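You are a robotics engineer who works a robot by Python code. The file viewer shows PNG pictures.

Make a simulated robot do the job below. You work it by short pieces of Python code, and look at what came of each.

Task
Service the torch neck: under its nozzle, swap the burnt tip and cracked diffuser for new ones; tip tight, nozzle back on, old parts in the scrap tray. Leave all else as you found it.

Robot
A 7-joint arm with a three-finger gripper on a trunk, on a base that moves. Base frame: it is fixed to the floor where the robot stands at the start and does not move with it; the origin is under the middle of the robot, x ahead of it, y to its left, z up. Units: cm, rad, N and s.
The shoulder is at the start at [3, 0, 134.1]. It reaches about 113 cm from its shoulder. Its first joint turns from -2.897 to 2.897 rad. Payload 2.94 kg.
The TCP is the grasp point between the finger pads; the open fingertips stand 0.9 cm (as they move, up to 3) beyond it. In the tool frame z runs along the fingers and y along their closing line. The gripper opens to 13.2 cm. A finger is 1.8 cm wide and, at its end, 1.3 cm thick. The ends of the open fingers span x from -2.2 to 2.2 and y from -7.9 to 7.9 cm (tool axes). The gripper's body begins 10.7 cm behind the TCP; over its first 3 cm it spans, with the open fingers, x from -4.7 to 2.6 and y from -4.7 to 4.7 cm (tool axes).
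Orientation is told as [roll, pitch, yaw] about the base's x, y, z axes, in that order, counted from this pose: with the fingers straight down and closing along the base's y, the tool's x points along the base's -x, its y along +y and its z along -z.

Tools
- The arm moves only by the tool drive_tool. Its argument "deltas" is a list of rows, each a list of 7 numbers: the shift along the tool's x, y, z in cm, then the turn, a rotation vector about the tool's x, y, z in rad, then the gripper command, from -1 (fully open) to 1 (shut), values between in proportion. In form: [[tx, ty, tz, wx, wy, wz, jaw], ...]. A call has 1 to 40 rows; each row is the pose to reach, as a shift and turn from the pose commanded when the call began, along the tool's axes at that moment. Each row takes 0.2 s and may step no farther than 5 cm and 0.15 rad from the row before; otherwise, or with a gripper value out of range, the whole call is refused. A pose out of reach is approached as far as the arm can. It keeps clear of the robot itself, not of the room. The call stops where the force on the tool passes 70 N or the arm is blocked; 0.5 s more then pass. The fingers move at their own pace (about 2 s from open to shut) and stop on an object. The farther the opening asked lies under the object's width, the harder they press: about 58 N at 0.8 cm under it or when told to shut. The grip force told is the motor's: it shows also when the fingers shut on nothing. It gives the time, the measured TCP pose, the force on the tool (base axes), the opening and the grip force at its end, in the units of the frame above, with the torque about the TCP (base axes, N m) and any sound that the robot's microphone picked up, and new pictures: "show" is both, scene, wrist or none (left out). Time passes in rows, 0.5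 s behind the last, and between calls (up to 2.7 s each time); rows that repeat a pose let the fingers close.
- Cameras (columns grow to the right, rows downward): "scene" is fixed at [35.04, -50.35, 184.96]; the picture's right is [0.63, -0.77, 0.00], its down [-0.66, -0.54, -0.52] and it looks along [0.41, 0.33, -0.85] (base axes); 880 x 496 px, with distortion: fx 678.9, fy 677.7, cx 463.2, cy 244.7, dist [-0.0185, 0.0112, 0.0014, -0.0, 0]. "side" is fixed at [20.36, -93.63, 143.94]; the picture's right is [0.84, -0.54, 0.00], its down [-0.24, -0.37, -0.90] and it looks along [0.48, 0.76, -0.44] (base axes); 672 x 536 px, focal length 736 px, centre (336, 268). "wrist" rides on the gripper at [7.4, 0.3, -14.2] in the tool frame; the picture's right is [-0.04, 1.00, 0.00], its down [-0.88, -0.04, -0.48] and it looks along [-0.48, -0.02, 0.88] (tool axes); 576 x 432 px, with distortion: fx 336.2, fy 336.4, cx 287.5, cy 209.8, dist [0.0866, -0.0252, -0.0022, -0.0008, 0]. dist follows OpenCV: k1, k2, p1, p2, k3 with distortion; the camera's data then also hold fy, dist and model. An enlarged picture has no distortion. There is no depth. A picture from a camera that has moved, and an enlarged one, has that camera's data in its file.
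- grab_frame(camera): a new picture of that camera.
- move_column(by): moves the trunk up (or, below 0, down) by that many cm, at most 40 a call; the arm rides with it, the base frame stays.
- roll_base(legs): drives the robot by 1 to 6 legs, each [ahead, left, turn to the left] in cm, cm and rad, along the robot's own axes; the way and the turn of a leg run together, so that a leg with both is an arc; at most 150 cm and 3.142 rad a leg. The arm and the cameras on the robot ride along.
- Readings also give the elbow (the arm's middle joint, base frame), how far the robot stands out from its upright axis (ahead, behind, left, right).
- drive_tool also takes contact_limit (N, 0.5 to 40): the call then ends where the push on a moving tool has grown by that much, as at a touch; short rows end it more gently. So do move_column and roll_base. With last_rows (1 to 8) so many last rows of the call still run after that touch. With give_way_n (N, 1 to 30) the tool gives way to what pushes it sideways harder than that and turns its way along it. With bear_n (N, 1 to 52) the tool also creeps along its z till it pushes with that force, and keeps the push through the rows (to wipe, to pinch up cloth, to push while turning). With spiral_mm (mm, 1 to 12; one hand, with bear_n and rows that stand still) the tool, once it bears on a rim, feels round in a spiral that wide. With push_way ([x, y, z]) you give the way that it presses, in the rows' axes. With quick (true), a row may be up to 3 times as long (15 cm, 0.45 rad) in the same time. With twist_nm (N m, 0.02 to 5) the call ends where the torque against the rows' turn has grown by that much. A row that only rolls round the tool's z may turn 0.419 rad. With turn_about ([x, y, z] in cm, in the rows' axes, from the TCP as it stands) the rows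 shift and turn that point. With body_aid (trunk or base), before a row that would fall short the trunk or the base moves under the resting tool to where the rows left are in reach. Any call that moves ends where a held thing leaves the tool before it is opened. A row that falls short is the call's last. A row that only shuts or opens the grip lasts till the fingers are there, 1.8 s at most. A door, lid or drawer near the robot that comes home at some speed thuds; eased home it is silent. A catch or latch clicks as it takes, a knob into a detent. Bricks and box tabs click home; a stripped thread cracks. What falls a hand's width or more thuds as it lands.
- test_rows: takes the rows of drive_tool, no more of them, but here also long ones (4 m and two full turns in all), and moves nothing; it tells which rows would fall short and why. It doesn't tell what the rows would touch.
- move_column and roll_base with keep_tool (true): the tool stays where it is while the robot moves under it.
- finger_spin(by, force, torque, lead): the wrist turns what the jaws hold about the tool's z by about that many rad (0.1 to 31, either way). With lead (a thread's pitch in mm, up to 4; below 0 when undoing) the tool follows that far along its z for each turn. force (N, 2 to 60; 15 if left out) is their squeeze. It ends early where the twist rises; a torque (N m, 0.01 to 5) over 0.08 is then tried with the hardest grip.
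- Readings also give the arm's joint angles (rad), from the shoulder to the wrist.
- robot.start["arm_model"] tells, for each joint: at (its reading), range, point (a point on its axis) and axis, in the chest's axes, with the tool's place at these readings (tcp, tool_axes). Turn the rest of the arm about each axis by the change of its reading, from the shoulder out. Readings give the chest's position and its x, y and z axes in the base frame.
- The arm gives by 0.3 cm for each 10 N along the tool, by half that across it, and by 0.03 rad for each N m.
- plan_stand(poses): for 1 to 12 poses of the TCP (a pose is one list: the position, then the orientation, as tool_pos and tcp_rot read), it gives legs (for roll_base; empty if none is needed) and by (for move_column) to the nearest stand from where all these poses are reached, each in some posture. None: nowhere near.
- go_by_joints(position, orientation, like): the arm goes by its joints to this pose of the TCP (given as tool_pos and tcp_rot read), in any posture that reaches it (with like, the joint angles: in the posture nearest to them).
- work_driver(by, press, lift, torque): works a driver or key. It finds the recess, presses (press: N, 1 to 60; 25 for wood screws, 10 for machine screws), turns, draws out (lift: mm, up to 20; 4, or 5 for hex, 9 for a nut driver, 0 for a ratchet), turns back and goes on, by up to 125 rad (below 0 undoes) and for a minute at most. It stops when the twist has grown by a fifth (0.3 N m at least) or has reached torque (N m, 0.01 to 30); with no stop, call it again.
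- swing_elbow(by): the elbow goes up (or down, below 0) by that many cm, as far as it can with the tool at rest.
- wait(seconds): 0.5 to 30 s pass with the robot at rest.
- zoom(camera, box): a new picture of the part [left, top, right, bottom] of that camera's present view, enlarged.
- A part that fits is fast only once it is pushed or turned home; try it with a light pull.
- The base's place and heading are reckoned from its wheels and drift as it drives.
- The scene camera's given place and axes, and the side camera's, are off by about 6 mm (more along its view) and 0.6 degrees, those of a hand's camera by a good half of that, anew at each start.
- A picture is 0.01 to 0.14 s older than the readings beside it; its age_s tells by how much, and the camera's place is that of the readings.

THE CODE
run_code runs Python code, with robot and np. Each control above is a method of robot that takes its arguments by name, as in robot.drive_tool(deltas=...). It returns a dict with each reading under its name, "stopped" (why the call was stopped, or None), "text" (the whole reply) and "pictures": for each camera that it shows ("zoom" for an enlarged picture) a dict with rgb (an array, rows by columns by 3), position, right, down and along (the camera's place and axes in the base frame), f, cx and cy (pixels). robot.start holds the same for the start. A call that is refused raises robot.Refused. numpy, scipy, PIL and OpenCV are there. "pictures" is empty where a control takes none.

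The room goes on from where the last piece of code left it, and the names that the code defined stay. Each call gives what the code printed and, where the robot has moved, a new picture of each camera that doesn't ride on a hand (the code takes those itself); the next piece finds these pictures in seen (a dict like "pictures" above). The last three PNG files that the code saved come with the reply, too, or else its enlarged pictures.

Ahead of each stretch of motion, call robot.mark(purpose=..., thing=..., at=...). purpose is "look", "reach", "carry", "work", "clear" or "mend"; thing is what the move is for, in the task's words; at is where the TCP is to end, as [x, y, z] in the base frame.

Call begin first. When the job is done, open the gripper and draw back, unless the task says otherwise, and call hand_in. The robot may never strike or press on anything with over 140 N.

Request:
begin()

```text
The code runs in /workdir/runs/start0.
time: 0.0
tool_pos: [30.23, -43.19, 122.13]
tcp_rot: [0.002, 0.003, 0.001]
contact_force: [-0.4, 0.8, 0.7]
moment: [0.01, 0.01, -0.01]
gripper_width: 13.2
gripper_force: 0.0
joint angles: [1.012, 0.058, 0.503, 1.724, 0.0, 0.853, -1.012]
elbow: [12.01, -14.52, 173.03]
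trunk travel left (down, up): [-40.5, 13.5]
robot x, y, heading: [-0.27, -0.2, 0.003]
stands out: [36.4, 27.0, 27.0, 52.0]
chest position: [0.3, -0.26, 133.94]
chest axes: [[1.0, 0.0, -0.0024], [0.0, 1.0, 0.002], [0.0024, -0.002, 1.0]]
at 0 s; pictures: scene, side
```

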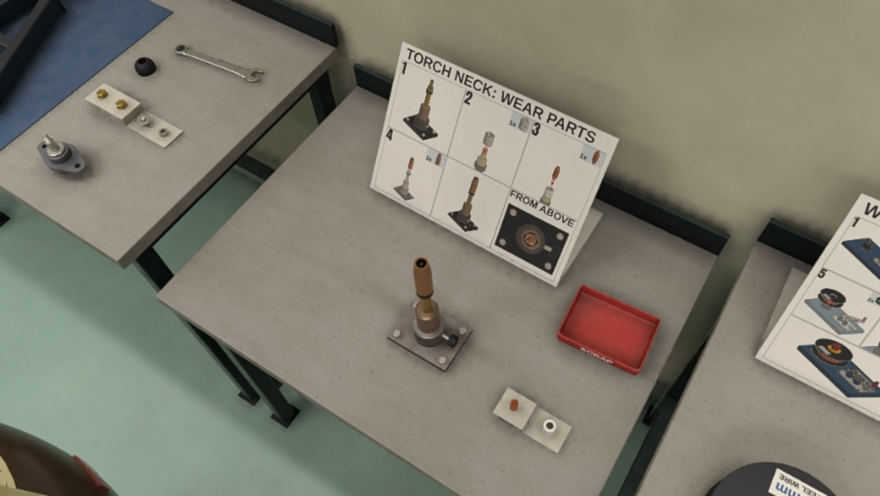

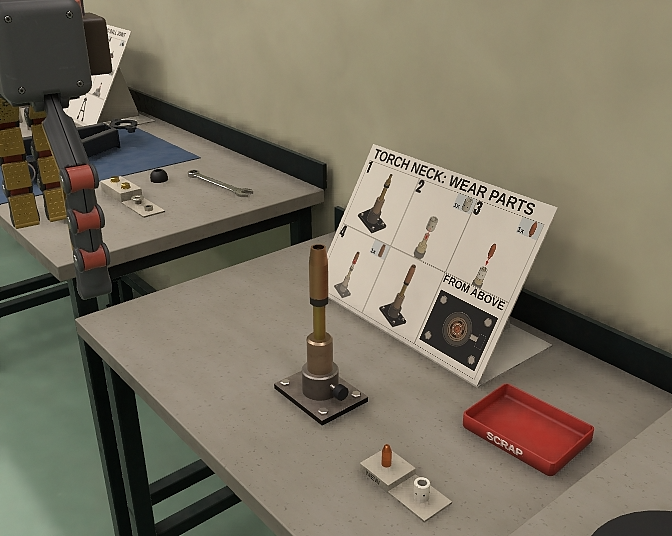

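```python
from PIL import Image
import json
print({k:(v if k not in('pictures','text') else '...') for k,v in robot.start.items()})
def sv(p,n): Image.fromarray(p['rgb']).save(n)
def zm(cam,box,n):
    r=robot.zoom(camera=cam,box=box); p=r['pictures']['zoom']; sv(p,n); return p
z1=zm('scene',[360,30,630,290],'a.png')
z2=zm('side',[320,135,570,390],'b.png')
z3=zm('side',[260,230,400,430],'c.png')
print({k:v for k,v in z1.items() if k!='rgb'}, z1['rgb'].shape)
print({k:v for k,v in robot.start['pictures']['scene'].items() if k!='rgb'})
```

```text
{'stopped': None, 'text': '...', 'time': 0.0, 'tool_pos': [30.23, -43.19, 122.13], 'tcp_rot': [0.002, 0.003, 0.001], 'contact_force': [-0.4, 0.8, 0.7], 'moment': [0.01, 0.01, -0.01], 'gripper_width': 13.2, 'gripper_force': 0.0, 'joint angles': [1.012, 0.058, 0.503, 1.724, 0.0, 0.853, -1.012], 'elbow': [12.01, -14.52, 173.03], 'trunk travel left (down, up)': [-40.5, 13.5], 'robot x, y, heading': [-0.27, -0.2, 0.003], 'stands out': [36.4, 27.0, 27.0, 52.0], 'chest position': [0.3, -0.26, 133.94], 'chest axes': [[1.0, 0.0, -0.0024], [0.0, 1.0, 0.002], [0.0024, -0.002, 1.0]], 'pictures': '...', 'arm_model': {'at': [1.01229, 0.05829, 0.50248, 1.72526, 0.0007, 0.85416, -1.01281], 'range': [[-2.86234, 2.86234], [-1.46608, 2.05949], [-0.45379, 1.65806], [0.03491, 2.56563], [-2.86234, 2.86234], [-2.00713, 2.00713], [-3.00197, 3.00197]], 'point': [[2.72, 0.24, -17.69], [2.68, 0.27, 0.11], [3.32, -0.79, 22.44], [11.45, -13.82, 39.21], [18.19, -24.6, 33.72], [29.47, -42.61, 15.38], [29.49, -42.63, 8.38]], 'axis': [[0.0024, -0.002, -1.0], [0.848, 0.53, 0.0009], [0.848, 0.53, 0.0009], [0.848, 0.53, 0.0009], [0.4016, -0.6416, -0.6535], [0.8483, 0.5295, 0.0015], [0.0036, -0.003, -1.0]], 'slides': [False, False, False, False, False, False, False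], 'tcp': [29.56, -42.69, -11.42], 'tool_axes': [[-1.0, 0.0, -0.0036], [0.0, 1.0, -0.003], [0.0036, -0.003, -1.0]]}}
{'position': array([ 35.04, -50.35, 184.96]), 'right': array([ 0.6328, -0.7743,  0.    ]), 'down': array([-0.6591, -0.5387, -0.5248]), 'along': array([ 0.4063,  0.3321, -0.8512]), 'f': 1292.1, 'cx': 379.1, 'cy': 411.0, 'age_s': 0.034} (497, 880, 3)
{'position': array([ 35.04, -50.35, 184.96]), 'right': array([ 0.6328, -0.7743,  0.    ]), 'down': array([-0.6591, -0.5387, -0.5248]), 'along': array([ 0.4063,  0.3321, -0.8512]), 'f': 678.9, 'cx': 463.2, 'cy': 244.7, 'fy': 677.7, 'dist': array([-0.0185,  0.0112,  0.0014, -0.    ,  0.    ]), 'model': 'radial', 'age_s': 0.034}
at 0 s; pictures: a.png, b.png, c.png
```

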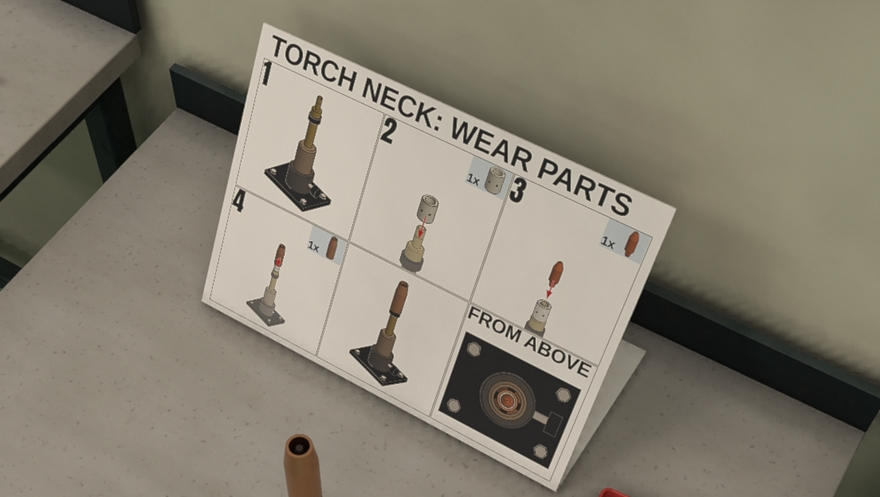

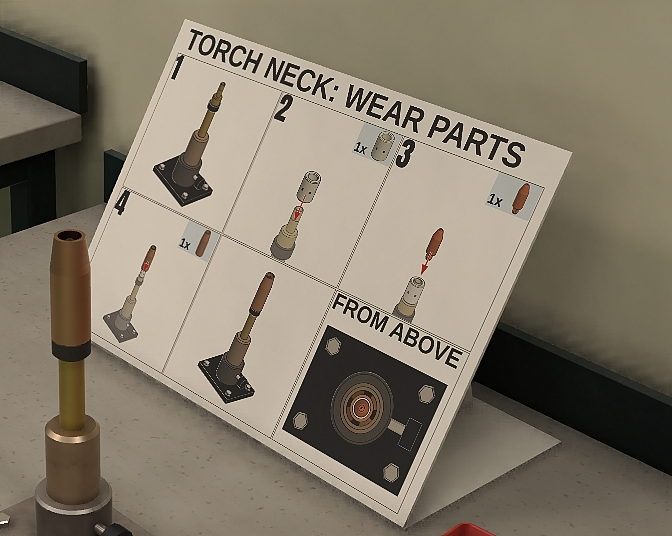

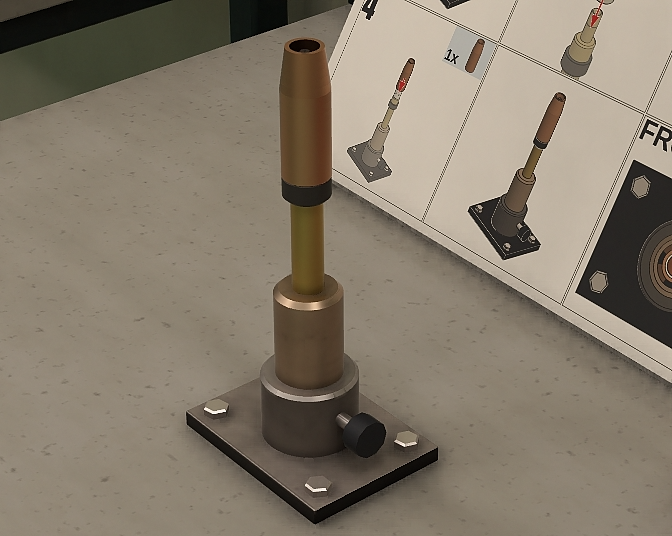

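```python
z4=zm('side',[345,160,465,260],'a.png')
z5=zm('side',[440,205,545,295],'b.png')
z6=zm('side',[350,435,462,525],'c.png')
```

```text
at 0 s; pictures: a.png, b.png, c.png
```

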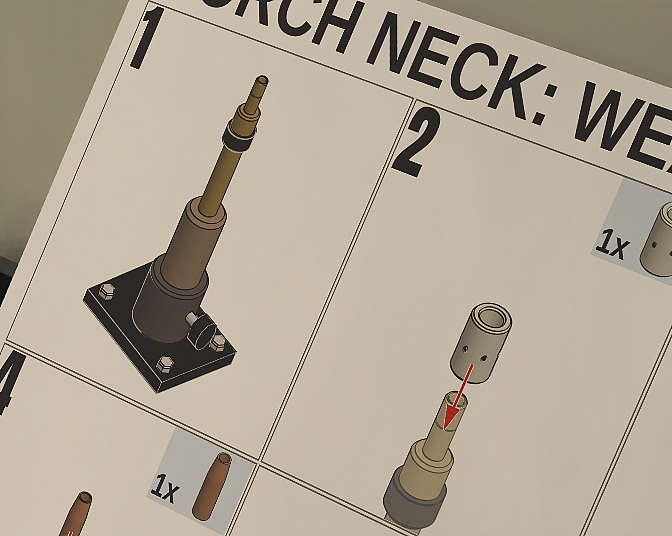

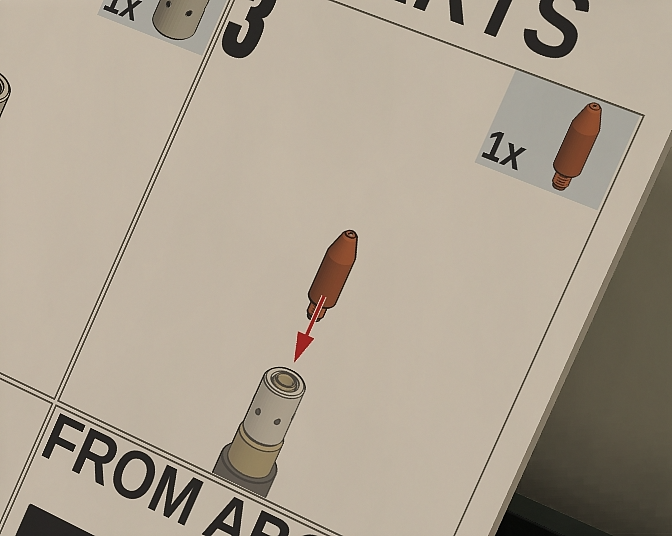

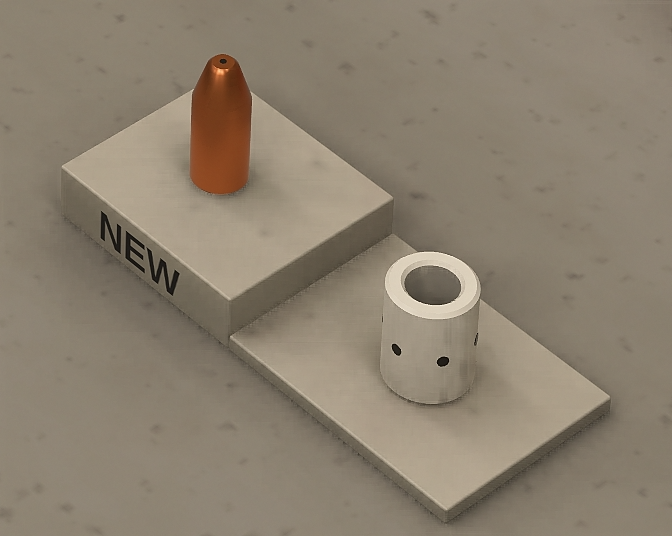

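```python
z7=zm('scene',[375,245,485,380],'a.png')
z8=zm('scene',[465,378,610,460],'b.png')
w0=robot.grab_frame(camera='wrist')['pictures']['wrist']; sv(w0,'c.png')
```

```text
at 0 s; pictures: a.png, b.png, c.png
```

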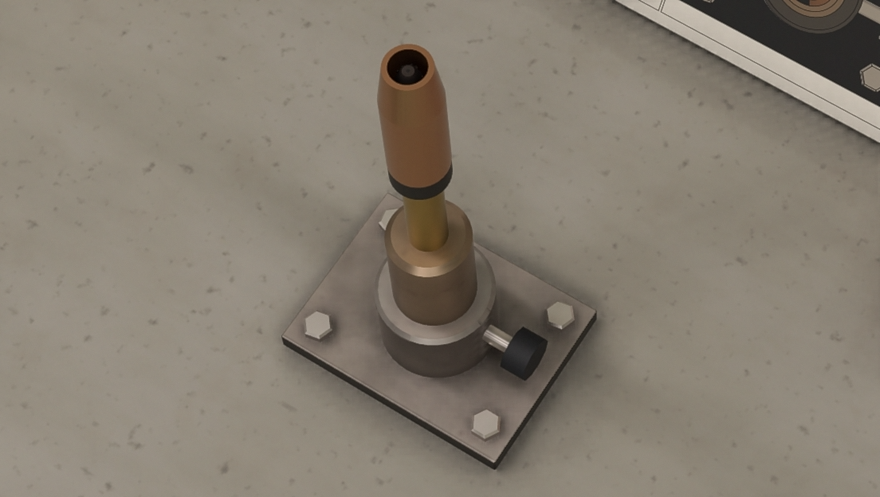

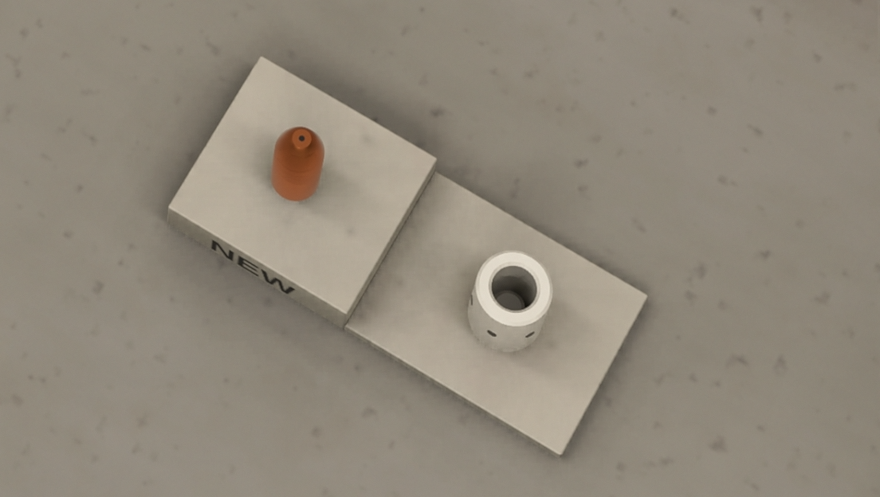

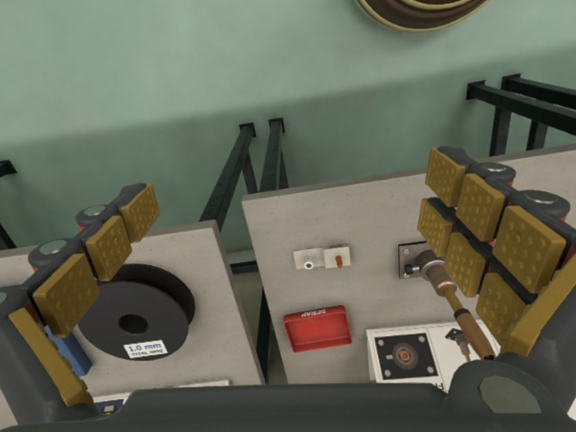

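```python
import cv2
from scipy.spatial.transform import Rotation as Rot
np.set_printoptions(precision=3,suppress=True,linewidth=150)
def ray(p,uv):
    K=np.array([[p['f'],0,p['cx']],[0,p.get('fy',p['f']),p['cy']],[0,0,1.]])
    d=p.get('dist',None)
    n=cv2.undistortPoints(np.array([[uv]],float),K,None if d is None else np.array(d,float))[0,0]
    v=n[0]*np.array(p['right'])+n[1]*np.array(p['down'])+np.array(p['along'])
    return np.array(p['position'],float),v/np.linalg.norm(v)
def tri(*obs):
    A=np.zeros((3,3));b=np.zeros(3);R=[ray(p,uv) for p,uv in obs]
    for o,v in R:
        M=np.eye(3)-np.outer(v,v);A+=M;b+=M@o
    X=np.linalg.solve(A,b)
    return X,[round(float(np.linalg.norm(np.cross(X-o,v))),2) for o,v in R]
def onz(p,uv,z):
    o,v=ray(p,uv);return o+v*(z-o[2])/v[2]
def proj(p,X):
    X=np.atleast_2d(X).astype(float)-np.array(p['position'])
    c=np.stack([X@np.array(p['right']),X@np.array(p['down']),X@np.array(p['along'])],1)
    K=np.array([[p['f'],0,p['cx']],[0,p.get('fy',p['f']),p['cy']],[0,0,1.]])
    d=p.get('dist',np.zeros(5))
    return cv2.projectPoints(c,np.zeros(3),np.zeros(3),K,np.array(d,float))[0][:,0]
print('nozzle top',tri((z3,(305,46)),(z7,(407,67))))
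print('bolt L',tri((z3,(216,406)),(z7,(318,324))))
print('bolt F',tri((z3,(318,483)),(z7,(486,423))))
print('bolt R',tri((z3,(406,438)),(z7,(560,314))))
print('tip top',tri((z6,(223,61)),(z8,(301.5,138.5))))
print('diff top',tri((z6,(432.5,285)),(z8,(514,288))))
print('blk',tri((z6,(62,167)),(z8,(168,207))),tri((z6,(230,299)),(z8,(346,314))),tri((z6,(393,198)),(z8,(437,158))))
print('plate',tri((z6,(610,397)),(z8,(648,295))),tri((z6,(447,511)),(z8,(562,453))))
w1=zm('wrist',[280,225,370,290],'a.png')
w2=zm('wrist',[380,225,520,375],'b.png')
z9=zm('side',[0,60,160,310],'c.png')
print({k:v for k,v in w0.items() if k!='rgb'})
```

```text
nozzle top (array([ 68.191, -14.984, 101.627]), [0.48, 0.48])
bolt L (array([ 64.479, -11.01 ,  78.368]), [0.57, 0.57])
bolt F (array([ 65.683, -20.178,  78.342]), [0.58, 0.58])
bolt R (array([ 71.971, -19.35 ,  78.344]), [0.59, 0.59])
tip top (array([ 66.728, -34.204,  81.356]), [0.58, 0.58])
diff top (array([ 67.578, -40.564,  79.546]), [0.6, 0.6])
blk (array([ 63.993, -32.105,  78.139]), [0.58, 0.58]) (array([ 64.672, -37.456,  78.178]), [0.59, 0.59]) (array([ 69.571, -36.811,  78.131]), [0.6, 0.6])
plate (array([ 70.415, -43.179,  77.116]), [0.62, 0.62]) (array([ 65.587, -43.799,  77.057]), [0.63, 0.63])
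{'position': array([ 22.77, -42.85, 136.36]), 'right': array([ 0.043,  0.999, -0.   ]), 'down': array([ 0.879, -0.038,  0.476]), 'along': array([ 0.475, -0.021, -0.88 ]), 'f': 336.2, 'cx': 287.5, 'cy': 209.8, 'fy': 336.4, 'dist': array([ 0.087, -0.025, -0.002, -0.001,  0.   ]), 'model': 'radial', 'age_s': 0.019}
at 0 s; pictures: a.png, b.png, c.png
```

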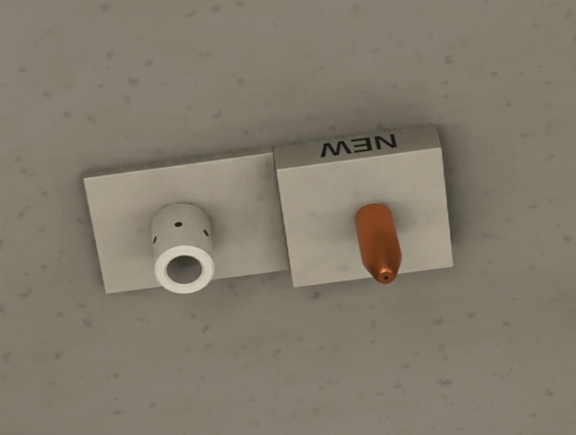

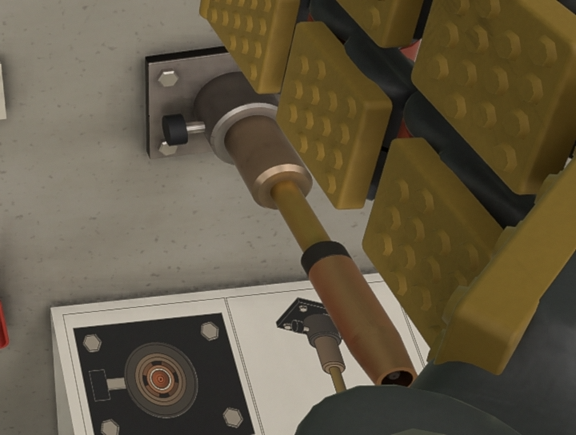

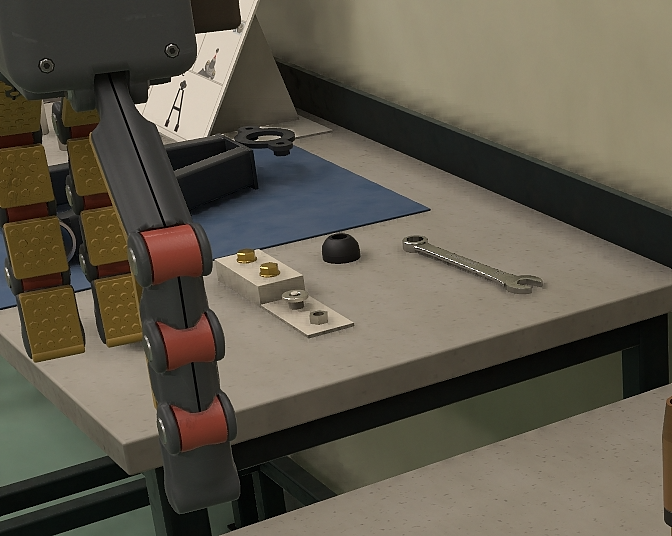

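```python
S0=robot.start['pictures']['scene']; D0=robot.start['pictures']['side']
z10=zm('scene',[530,278,690,380],'a.png')
z11=zm('side',[455,370,605,490],'b.png')
w3=zm('wrist',[270,295,365,362],'c.png')
for n,a,b in [('card TL',(403,42),(374,144)),('card TR',(619,139),(557,207)),('card BR',(557,287),(476,387)),('table NL',(157,296),(76,320))]:
    print(n,tri((S0,a),(D0,b)))
print('card BL',onz(S0,(370,186),76.8),'tab',onz(S0,(590,495),76.8),onz(S0,(718,256),76.8),onz(S0,(460,495),76.8))
print('tray',onz(S0,(608,330),78))
poses=[[68,-15,99,0,0,0],[68,-15,112,0,0,0],[67,-34,79,0,0,0],[67.5,-40.5,78,0,0,0],[86,-37,80,0,0,0],[86,-37,90,0,0,0]]
print(robot.plan_stand(poses=poses)['text'])
```

```text
card TL (array([ 99.124,  15.941, 103.337]), [0.35, 0.35])
card TR (array([104.112, -24.804, 103.245]), [0.48, 0.48])
card BR (array([ 89.48 , -26.689,  77.275]), [0.73, 0.73])
table NL (array([43.   , 27.696, 76.83 ]), [0.57, 0.57])
card BL [85.586 14.784 76.8  ] tab [ 64.116 -51.589  76.8  ] [114.723 -46.336  76.8  ] [ 51.566 -36.21   76.8  ]
tray [ 88.494 -38.803  78.   ]
legs: [[22.5, -15.0, 0.0]]
by: 0.0
at 0 s; pictures: scene, side, a.png, b.png, c.png
```

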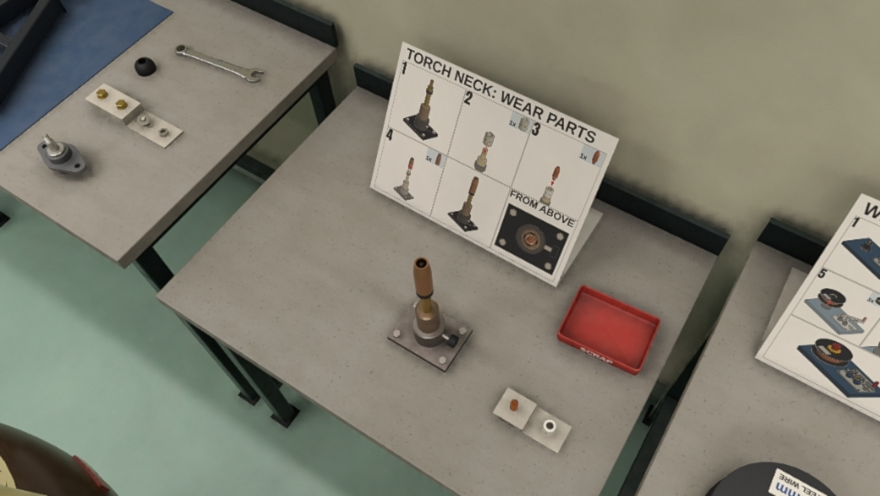

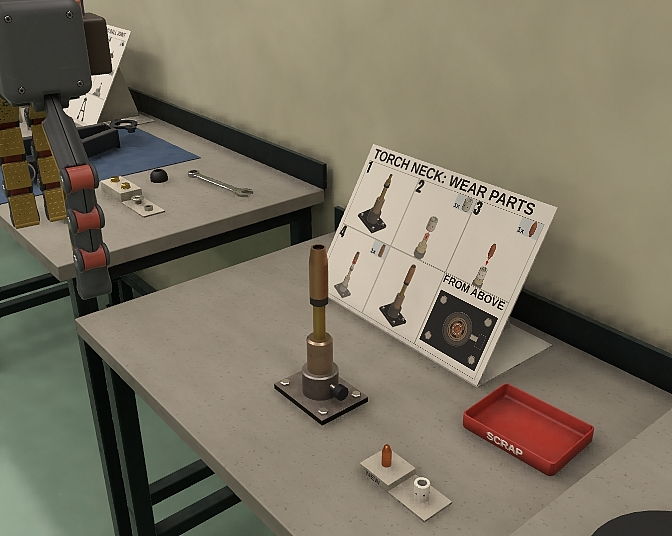

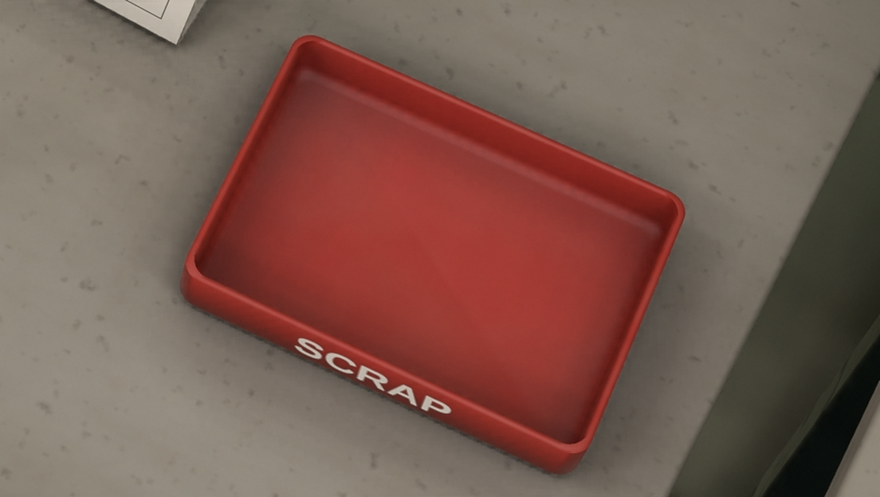

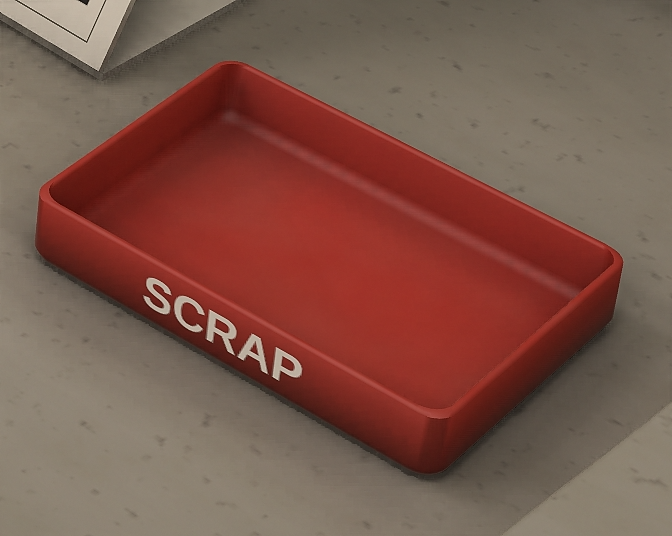

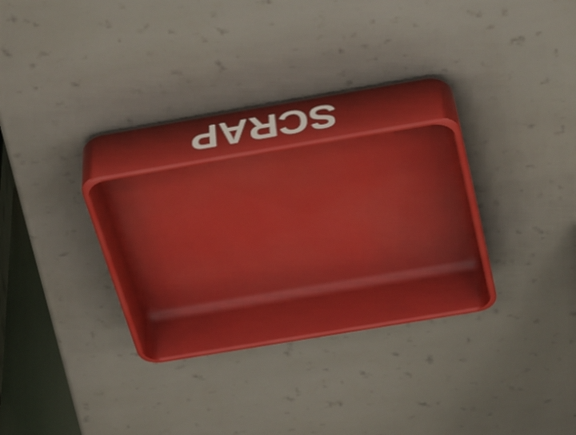

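```python
from scipy.optimize import least_squares
AM=robot.start['arm_model']
def fk(q):
    R=np.eye(3);t=np.zeros(3);pts=[]
    for i in range(7):
        a=np.array(AM['axis'][i]);a/=np.linalg.norm(a);p=np.array(AM['point'][i])
        pts.append(R@p+t)
        Ri=Rot.from_rotvec(a*(q[i]-AM['at'][i])).as_matrix()
        t=R@(p-Ri@p)+t;R=R@Ri
    return R@np.array(AM['tcp'])+t,R@np.array(AM['tool_axes']).T,pts
R0=np.diag([-1.,1,-1])
def Rof(rpy): return Rot.from_euler('xyz',rpy).as_matrix()@R0
lo,hi=np.array(AM['range']).T
def ik(P,rpy,chest):
    def f(q):
        p,R,_=fk(q)
        return np.r_[p+chest-P,30*Rot.from_matrix(R@Rof(rpy).T).as_rotvec(),0.02*(q-AM['at'])]
    s=least_squares(f,AM['at'],bounds=(lo,hi));return s.x,np.linalg.norm(s.fun[:6])
for ch in ([10,-15,134],[14,-15,134],[15,-18,134],[12,-12,124]):
    print(ch)
    for P in ([68,-15,99],[68,-15,114],[67.5,-40.5,78],[88,-37,78.5],[88,-41,78.5],[60,-26,82]):
        q,e=ik(np.array(P,float),[0,0,0],np.array(ch,float));print('  ',P,q,round(e,2))
print('tray rim',[tri((z10,a),(z11,b)) for a,b in [((187,268),(41,190)),((306,37),(230,62)),((683,203),(621,256)),((577,451),(435,416))]])
```

```text
[10, -15, 134]
   [68, -15, 99] [ 0.005  0.468  0.654  1.525  0.004  0.497 -0.009] 0.0
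   [68, -15, 114] [ 0.005  0.252  0.546  1.606  0.003  0.741 -0.008] 0.0
   [67.5, -40.5, 78] [ 0.439  1.009  0.585  1.164  0.002  0.387 -0.441] 0.0
   [88, -37, 78.5] [ 0.287  1.544  0.117  0.611  0.002  0.872 -0.288] 0.0
   [88, -41, 78.5] [ 0.335  1.623  0.053  0.536  0.001  0.932 -0.336] 0.0
   [60, -26, 82] [ 0.233  0.7    0.807  1.452  0.008  0.186 -0.241] 0.0
[14, -15, 134]
   [68, -15, 99] [ 0.005  0.387  0.706  1.615  0.005  0.435 -0.01 ] 0.0
   [68, -15, 114] [ 0.006  0.163  0.58   1.707  0.003  0.694 -0.008] 0.0
   [67.5, -40.5, 78] [ 0.469  0.939  0.654  1.238  0.003  0.314 -0.472] 0.0
   [88, -37, 78.5] [ 0.302  1.372  0.258  0.782  0.002  0.733 -0.304] 0.0
   [88, -41, 78.5] [ 0.353  1.423  0.216  0.731  0.002  0.775 -0.354] 0.0
   [60, -26, 82] [ 0.254  0.643  0.866  1.522  0.013  0.114 -0.267] 0.0
[15, -18, 134]
   [68, -15, 99] [-0.054  0.369  0.718  1.636  0.005  0.421  0.049] 0.0
   [68, -15, 114] [-0.054  0.143  0.588  1.73   0.003  0.683  0.051] 0.0
   [67.5, -40.5, 78] [ 0.428  0.899  0.695  1.28   0.004  0.271 -0.432] 0.0
   [88, -37, 78.5] [ 0.267  1.309  0.31   0.846  0.002  0.68  -0.269] 0.0
   [88, -41, 78.5] [ 0.319  1.349  0.277  0.806  0.002  0.713 -0.321] 0.0
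   [60, -26, 82] [ 0.192  0.63   0.874  1.561  0.021  0.079 -0.213] 0.0
[12, -12, 124]
   [68, -15, 99] [ 0.062  0.273  0.607  1.637  0.003  0.628 -0.064] 0.0
   [68, -15, 114] [ 0.062  0.113  0.47   1.648  0.002  0.913 -0.064] 0.0
   [67.5, -40.5, 78] [ 0.499  0.777  0.613  1.303  0.002  0.452 -0.5  ] 0.0
   [88, -37, 78.5] [ 0.332  1.239  0.242  0.812  0.002  0.851 -0.333] 0.0
   [88, -41, 78.5] [ 0.38   1.296  0.199  0.754  0.001  0.896 -0.381] 0.0
   [60, -26, 82] [ 0.305  0.452  0.801  1.615  0.005  0.277 -0.31 ] 0.0
tray rim [(array([ 81.487, -32.465,  79.37 ]), [0.54, 0.54]), (array([ 91.689, -30.503,  79.257]), [0.6, 0.6]), (array([ 94.619, -44.468,  79.218]), [0.59, 0.59]), (array([ 84.345, -46.432,  79.149]), [0.62, 0.62])]
at 0 s; pictures: none, as the robot has not moved
```

```python
robot.mark(purpose='reach',thing='nozzle',at=[43,-58,122])
r=robot.roll_base(legs=[[13,-15,0]])
print(r['text'])
print({k:v for k,v in r['pictures']['scene'].items() if k!='rgb'})
last=r
```

```text
time: 2.3
tool_pos: [43.12, -58.14, 122.26]
tcp_rot: [0.002, 0.003, 0.002]
contact_force: [-0.1, 0.3, 0.0]
moment: [-0.04, -0.02, -0.01]
gripper_width: 13.2
gripper_force: 0.0
joint angles: [1.012, 0.056, 0.503, 1.726, 0.0, 0.855, -1.012]
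elbow: [24.65, -29.18, 173.26]
trunk travel left (down, up): [-40.5, 13.5]
robot x, y, heading: [13.2, -14.98, -0.001]
stands out: [36.4, 29.5, 27.0, 52.0]
chest position: [13.24, -15.34, 134.05]
chest axes: [[1.0, 0.0014, -0.0026], [-0.0014, 1.0, 0.0023], [0.0026, -0.0023, 1.0]]
{'position': array([ 35.04, -50.35, 184.96]), 'right': array([ 0.633, -0.774,  0.   ]), 'down': array([-0.659, -0.539, -0.525]), 'along': array([ 0.406,  0.332, -0.851]), 'f': 678.9, 'cx': 463.2, 'cy': 244.7, 'fy': 677.7, 'dist': array([-0.018,  0.011,  0.001, -0.   ,  0.   ]), 'model': 'radial', 'age_s': 0.038}
at 2 s; pictures: scene, side
```

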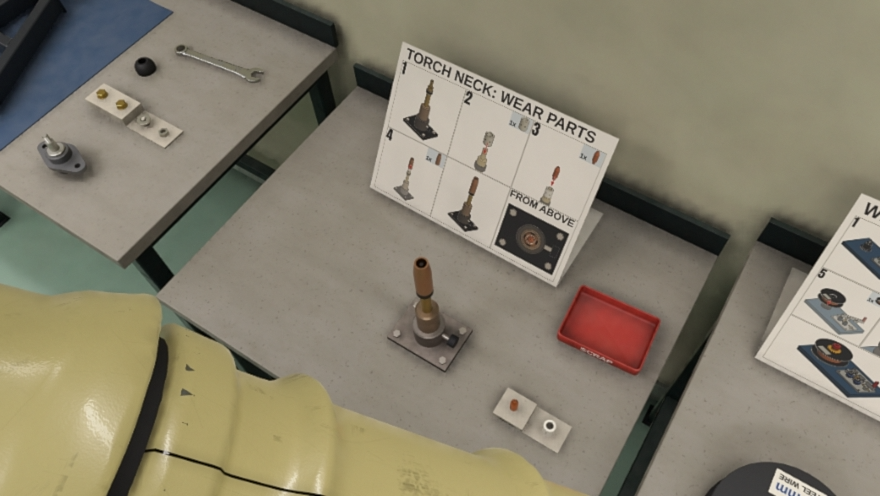

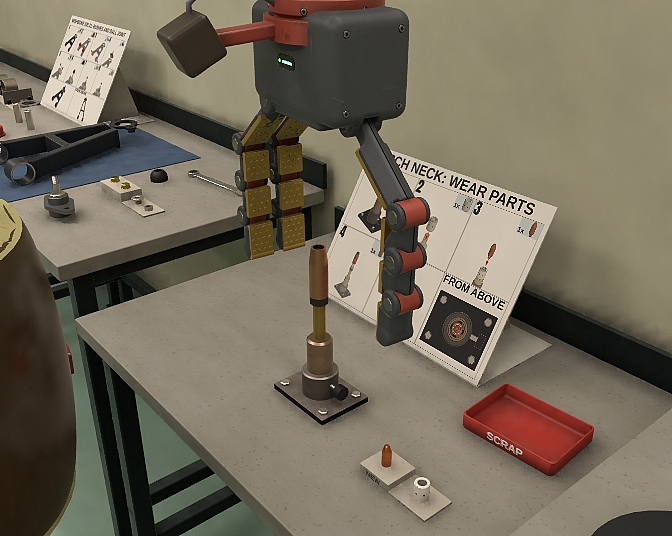

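```python
poseA=(np.array(last['tool_pos']),np.array(last['tcp_rot']))
wA=robot.grab_frame(camera='wrist')['pictures']['wrist']; sv(wA,'a.png')
gA=zm('side',[245,5,425,145],'b.png')
gA2=zm('side',[215,100,440,355],'c.png')
print({k:v for k,v in wA.items() if k!='rgb'})
print(repr(wA['position']),wA['right'].tolist(),wA['along'].tolist())
```

```text
{'position': array([ 35.82, -57.77, 136.44]), 'right': array([0.042, 0.999, 0.002]), 'down': array([ 0.88 , -0.038,  0.474]), 'along': array([ 0.474, -0.018, -0.88 ]), 'f': 336.2, 'cx': 287.5, 'cy': 209.8, 'fy': 336.4, 'dist': array([ 0.087, -0.025, -0.002, -0.001,  0.   ]), 'model': 'radial', 'age_s': 0.024}
array([ 35.82, -57.77, 136.44]) [0.0422, 0.9991, 0.0023] [0.4737, -0.018, -0.8805]
at 2 s; pictures: a.png, b.png, c.png
```

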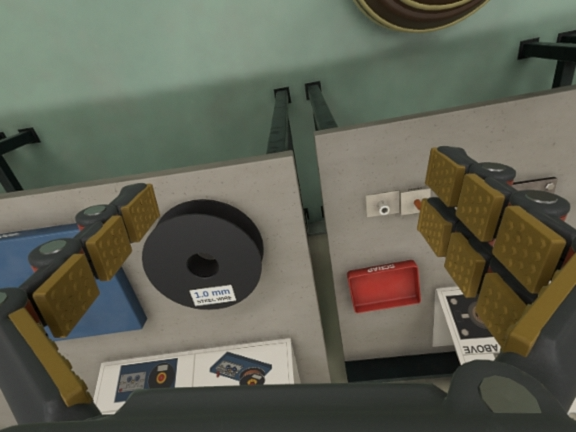

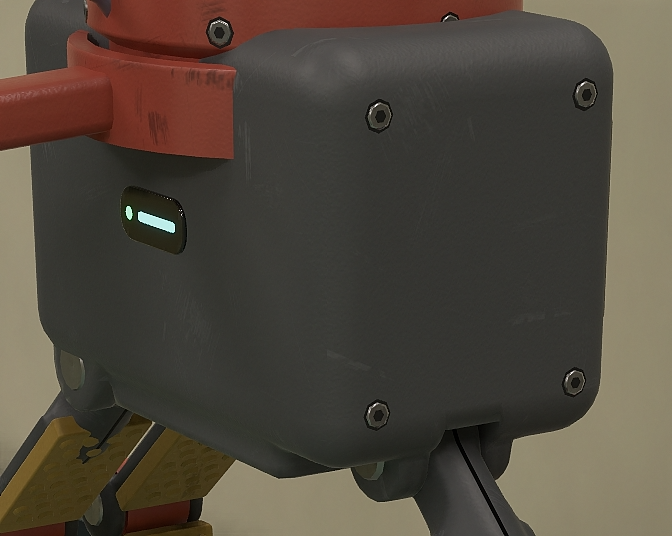

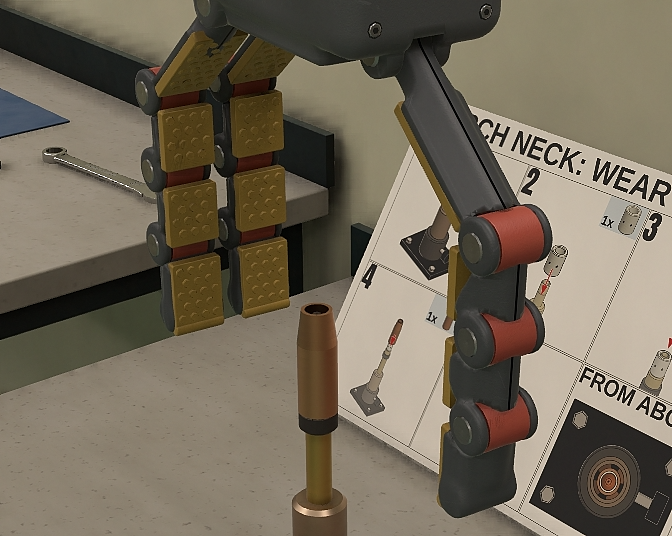

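```python
wA1=zm('wrist',[350,170,446,242],'a.png')
wA2=zm('wrist',[425,280,545,370],'b.png')
def jaw(w): return float(np.clip(1-w/6.6,-1,1))
def st(r):
    global last
    last=r
    print('t',r['time'],'pos',r['tool_pos'],'rot',r['tcp_rot'],'F',r['contact_force'],'M',r['moment'],'w',r['gripper_width'],'gf',r['gripper_force'],'stop',r['stopped'])
    known=('time','tool_pos','tcp_rot','contact_force','moment','gripper_width','gripper_force','elbow','robot x','stands out','chest')
    for l in r['text'].split('\n'):
        if not l.startswith(known): print('   |',l)
    return r
def cur(): return np.array(last['tool_pos'],float),Rof(last['tcp_rot'])
def rows_path(wps,rpy,j0,j1=None,vmax=4.0,blend=3.0,start=None,jspan=(0,1),nmin=2):
    """smooth path through waypoints (base frame) -> rows"""
    P0,Rc=cur() if start is None else start
    pts=[P0]+[np.array(w,float) for w in wps]
    dense=[pts[0]]
    for i in range(1,len(pts)-1):
        a,b,c=pts[i-1],pts[i],pts[i+1]
        la,lc=np.linalg.norm(b-a),np.linalg.norm(c-b)
        s=b+(a-b)/la*min(blend,la/2);e=b+(c-b)/lc*min(blend,lc/2)
        for t in np.linspace(0,1,12): dense.append((1-t)**2*s+2*t*(1-t)*b+t*t*e)
    dense.append(pts[-1]);dense=np.array(dense)
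    s=np.r_[0,np.cumsum(np.linalg.norm(np.diff(dense,axis=0),axis=1))];L=s[-1]
    rv=Rot.from_matrix(Rc.T@Rof(rpy)).as_rotvec()
    n=int(max(nmin,np.ceil(1.35*L/vmax),np.ceil(1.35*np.linalg.norm(rv)/0.14)));n=min(n,40)
    u=np.arange(1,n+1)/n;a=0.25
    e=np.where(u<a,u*u/(2*a),np.where(u>1-a,1-a-(1-u)**2/(2*a),u-a/2))/(1-a)
    rows=[]
    for k in e:
        P=np.array([np.interp(k*L,s,dense[:,d]) for d in range(3)])
        j=j0 if j1 is None else j0+(j1-j0)*np.clip((k-jspan[0])/(jspan[1]-jspan[0]),0,1)
        rows.append([*map(float,Rc.T@(P-P0)),*map(float,rv*k),float(j)])
    return rows
def go(wps,rpy,j0,j1=None,vmax=4.0,blend=3.0,jspan=(0,1),nmin=2,start=None,**kw):
    return st(robot.drive_tool(deltas=rows_path(wps,rpy,j0,j1,vmax,blend,start,jspan,nmin),**kw))
rows=rows_path([[68.2,-15,108]],[0,0,0],-1,jaw(5.5))
print(robot.test_rows(deltas=rows)['text'])
robot.mark(purpose='reach',thing='nozzle',at=[68.2,-15,108])
st(robot.drive_tool(deltas=rows))
poseB=(np.array(last['tool_pos']),np.array(last['tcp_rot']))
wB=robot.grab_frame(camera='wrist')['pictures']['wrist']; sv(wB,'c.png')
```

```text
every row is in reach
t 7.5 pos [68.12, -14.85, 108.1] rot [-0.001, 0.001, 0.003] F [-0.5, 0.0, -0.8] M [0.0, 0.02, -0.01] w 5.46 gf 0.1 stop None
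   | joint angles: [0.002, 0.239, 0.632, 1.674, 0.002, 0.595, -0.005]
   | joints allow a turn about the tool's z of: [2.967, -2.967]
   | trunk travel left (down, up): [-40.5, 13.5]
at 7 s; pictures: scene, side, a.png, b.png, c.png
```

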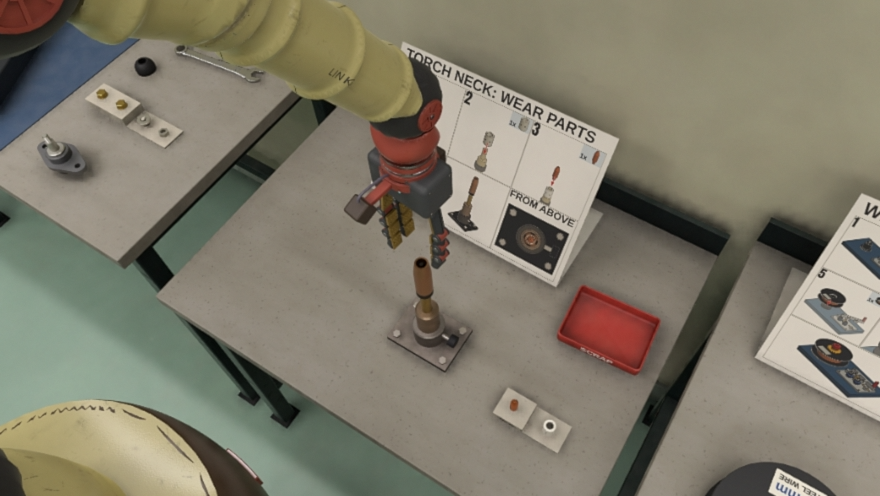

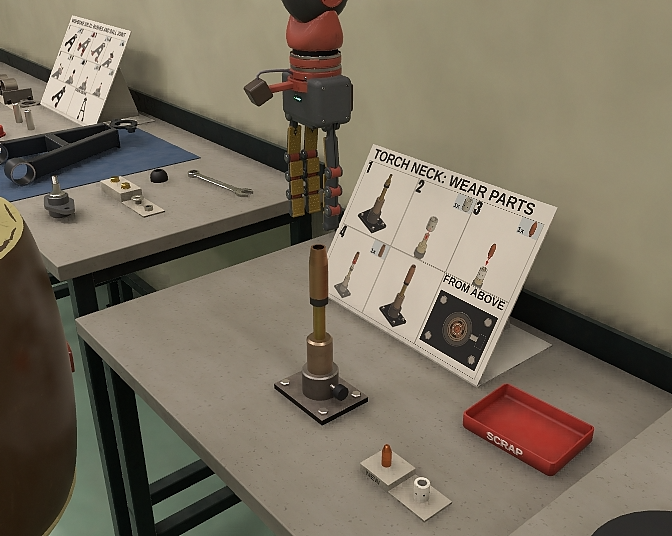

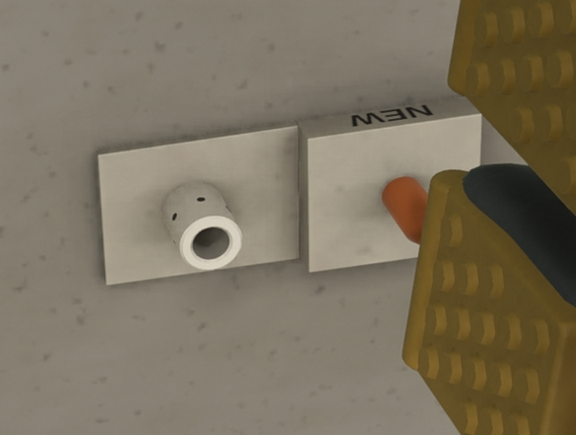

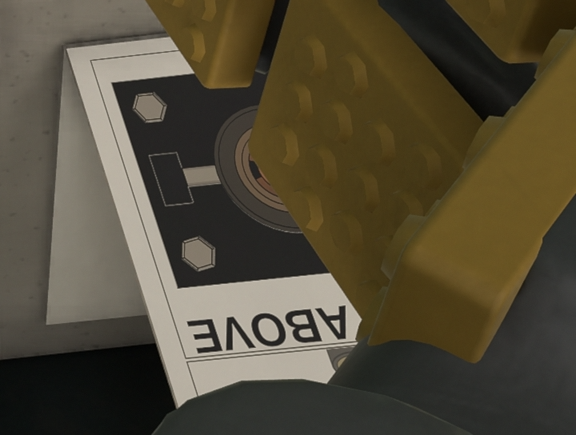

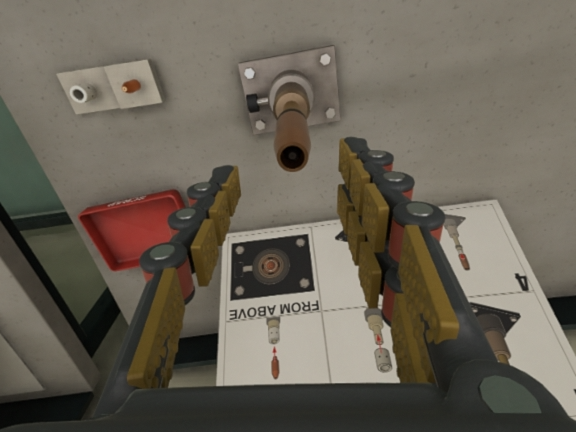

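```python
wB1=zm('wrist',[200,38,385,178],'a.png')
wB2=zm('wrist',[48,42,172,135],'b.png')
wB3=zm('wrist',[205,220,335,318],'c.png')
```

```text
at 7 s; pictures: a.png, b.png, c.png
```

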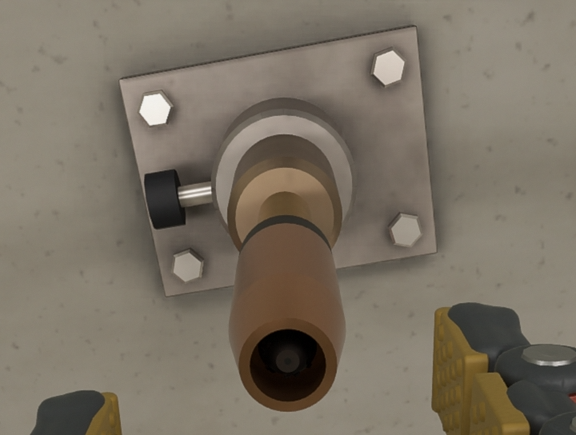

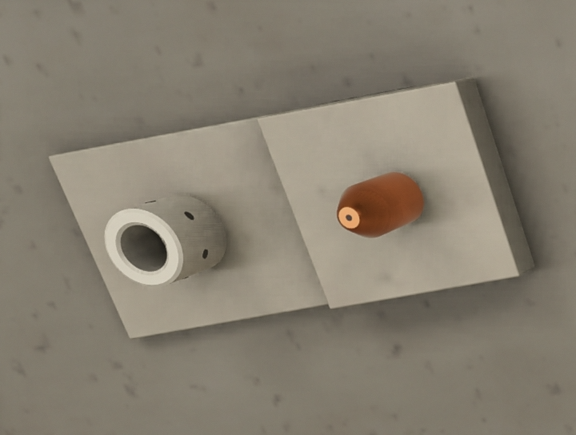

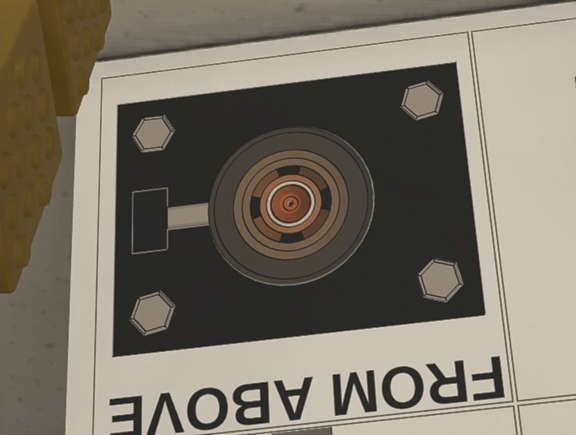

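```python
gB=zm('side',[262,55,374,144],'a.png')
gB2=zm('side',[258,170,372,261],'b.png')
sB=zm('scene',[335,160,500,280],'c.png')
```

```text
at 7 s; pictures: a.png, b.png, c.png
```

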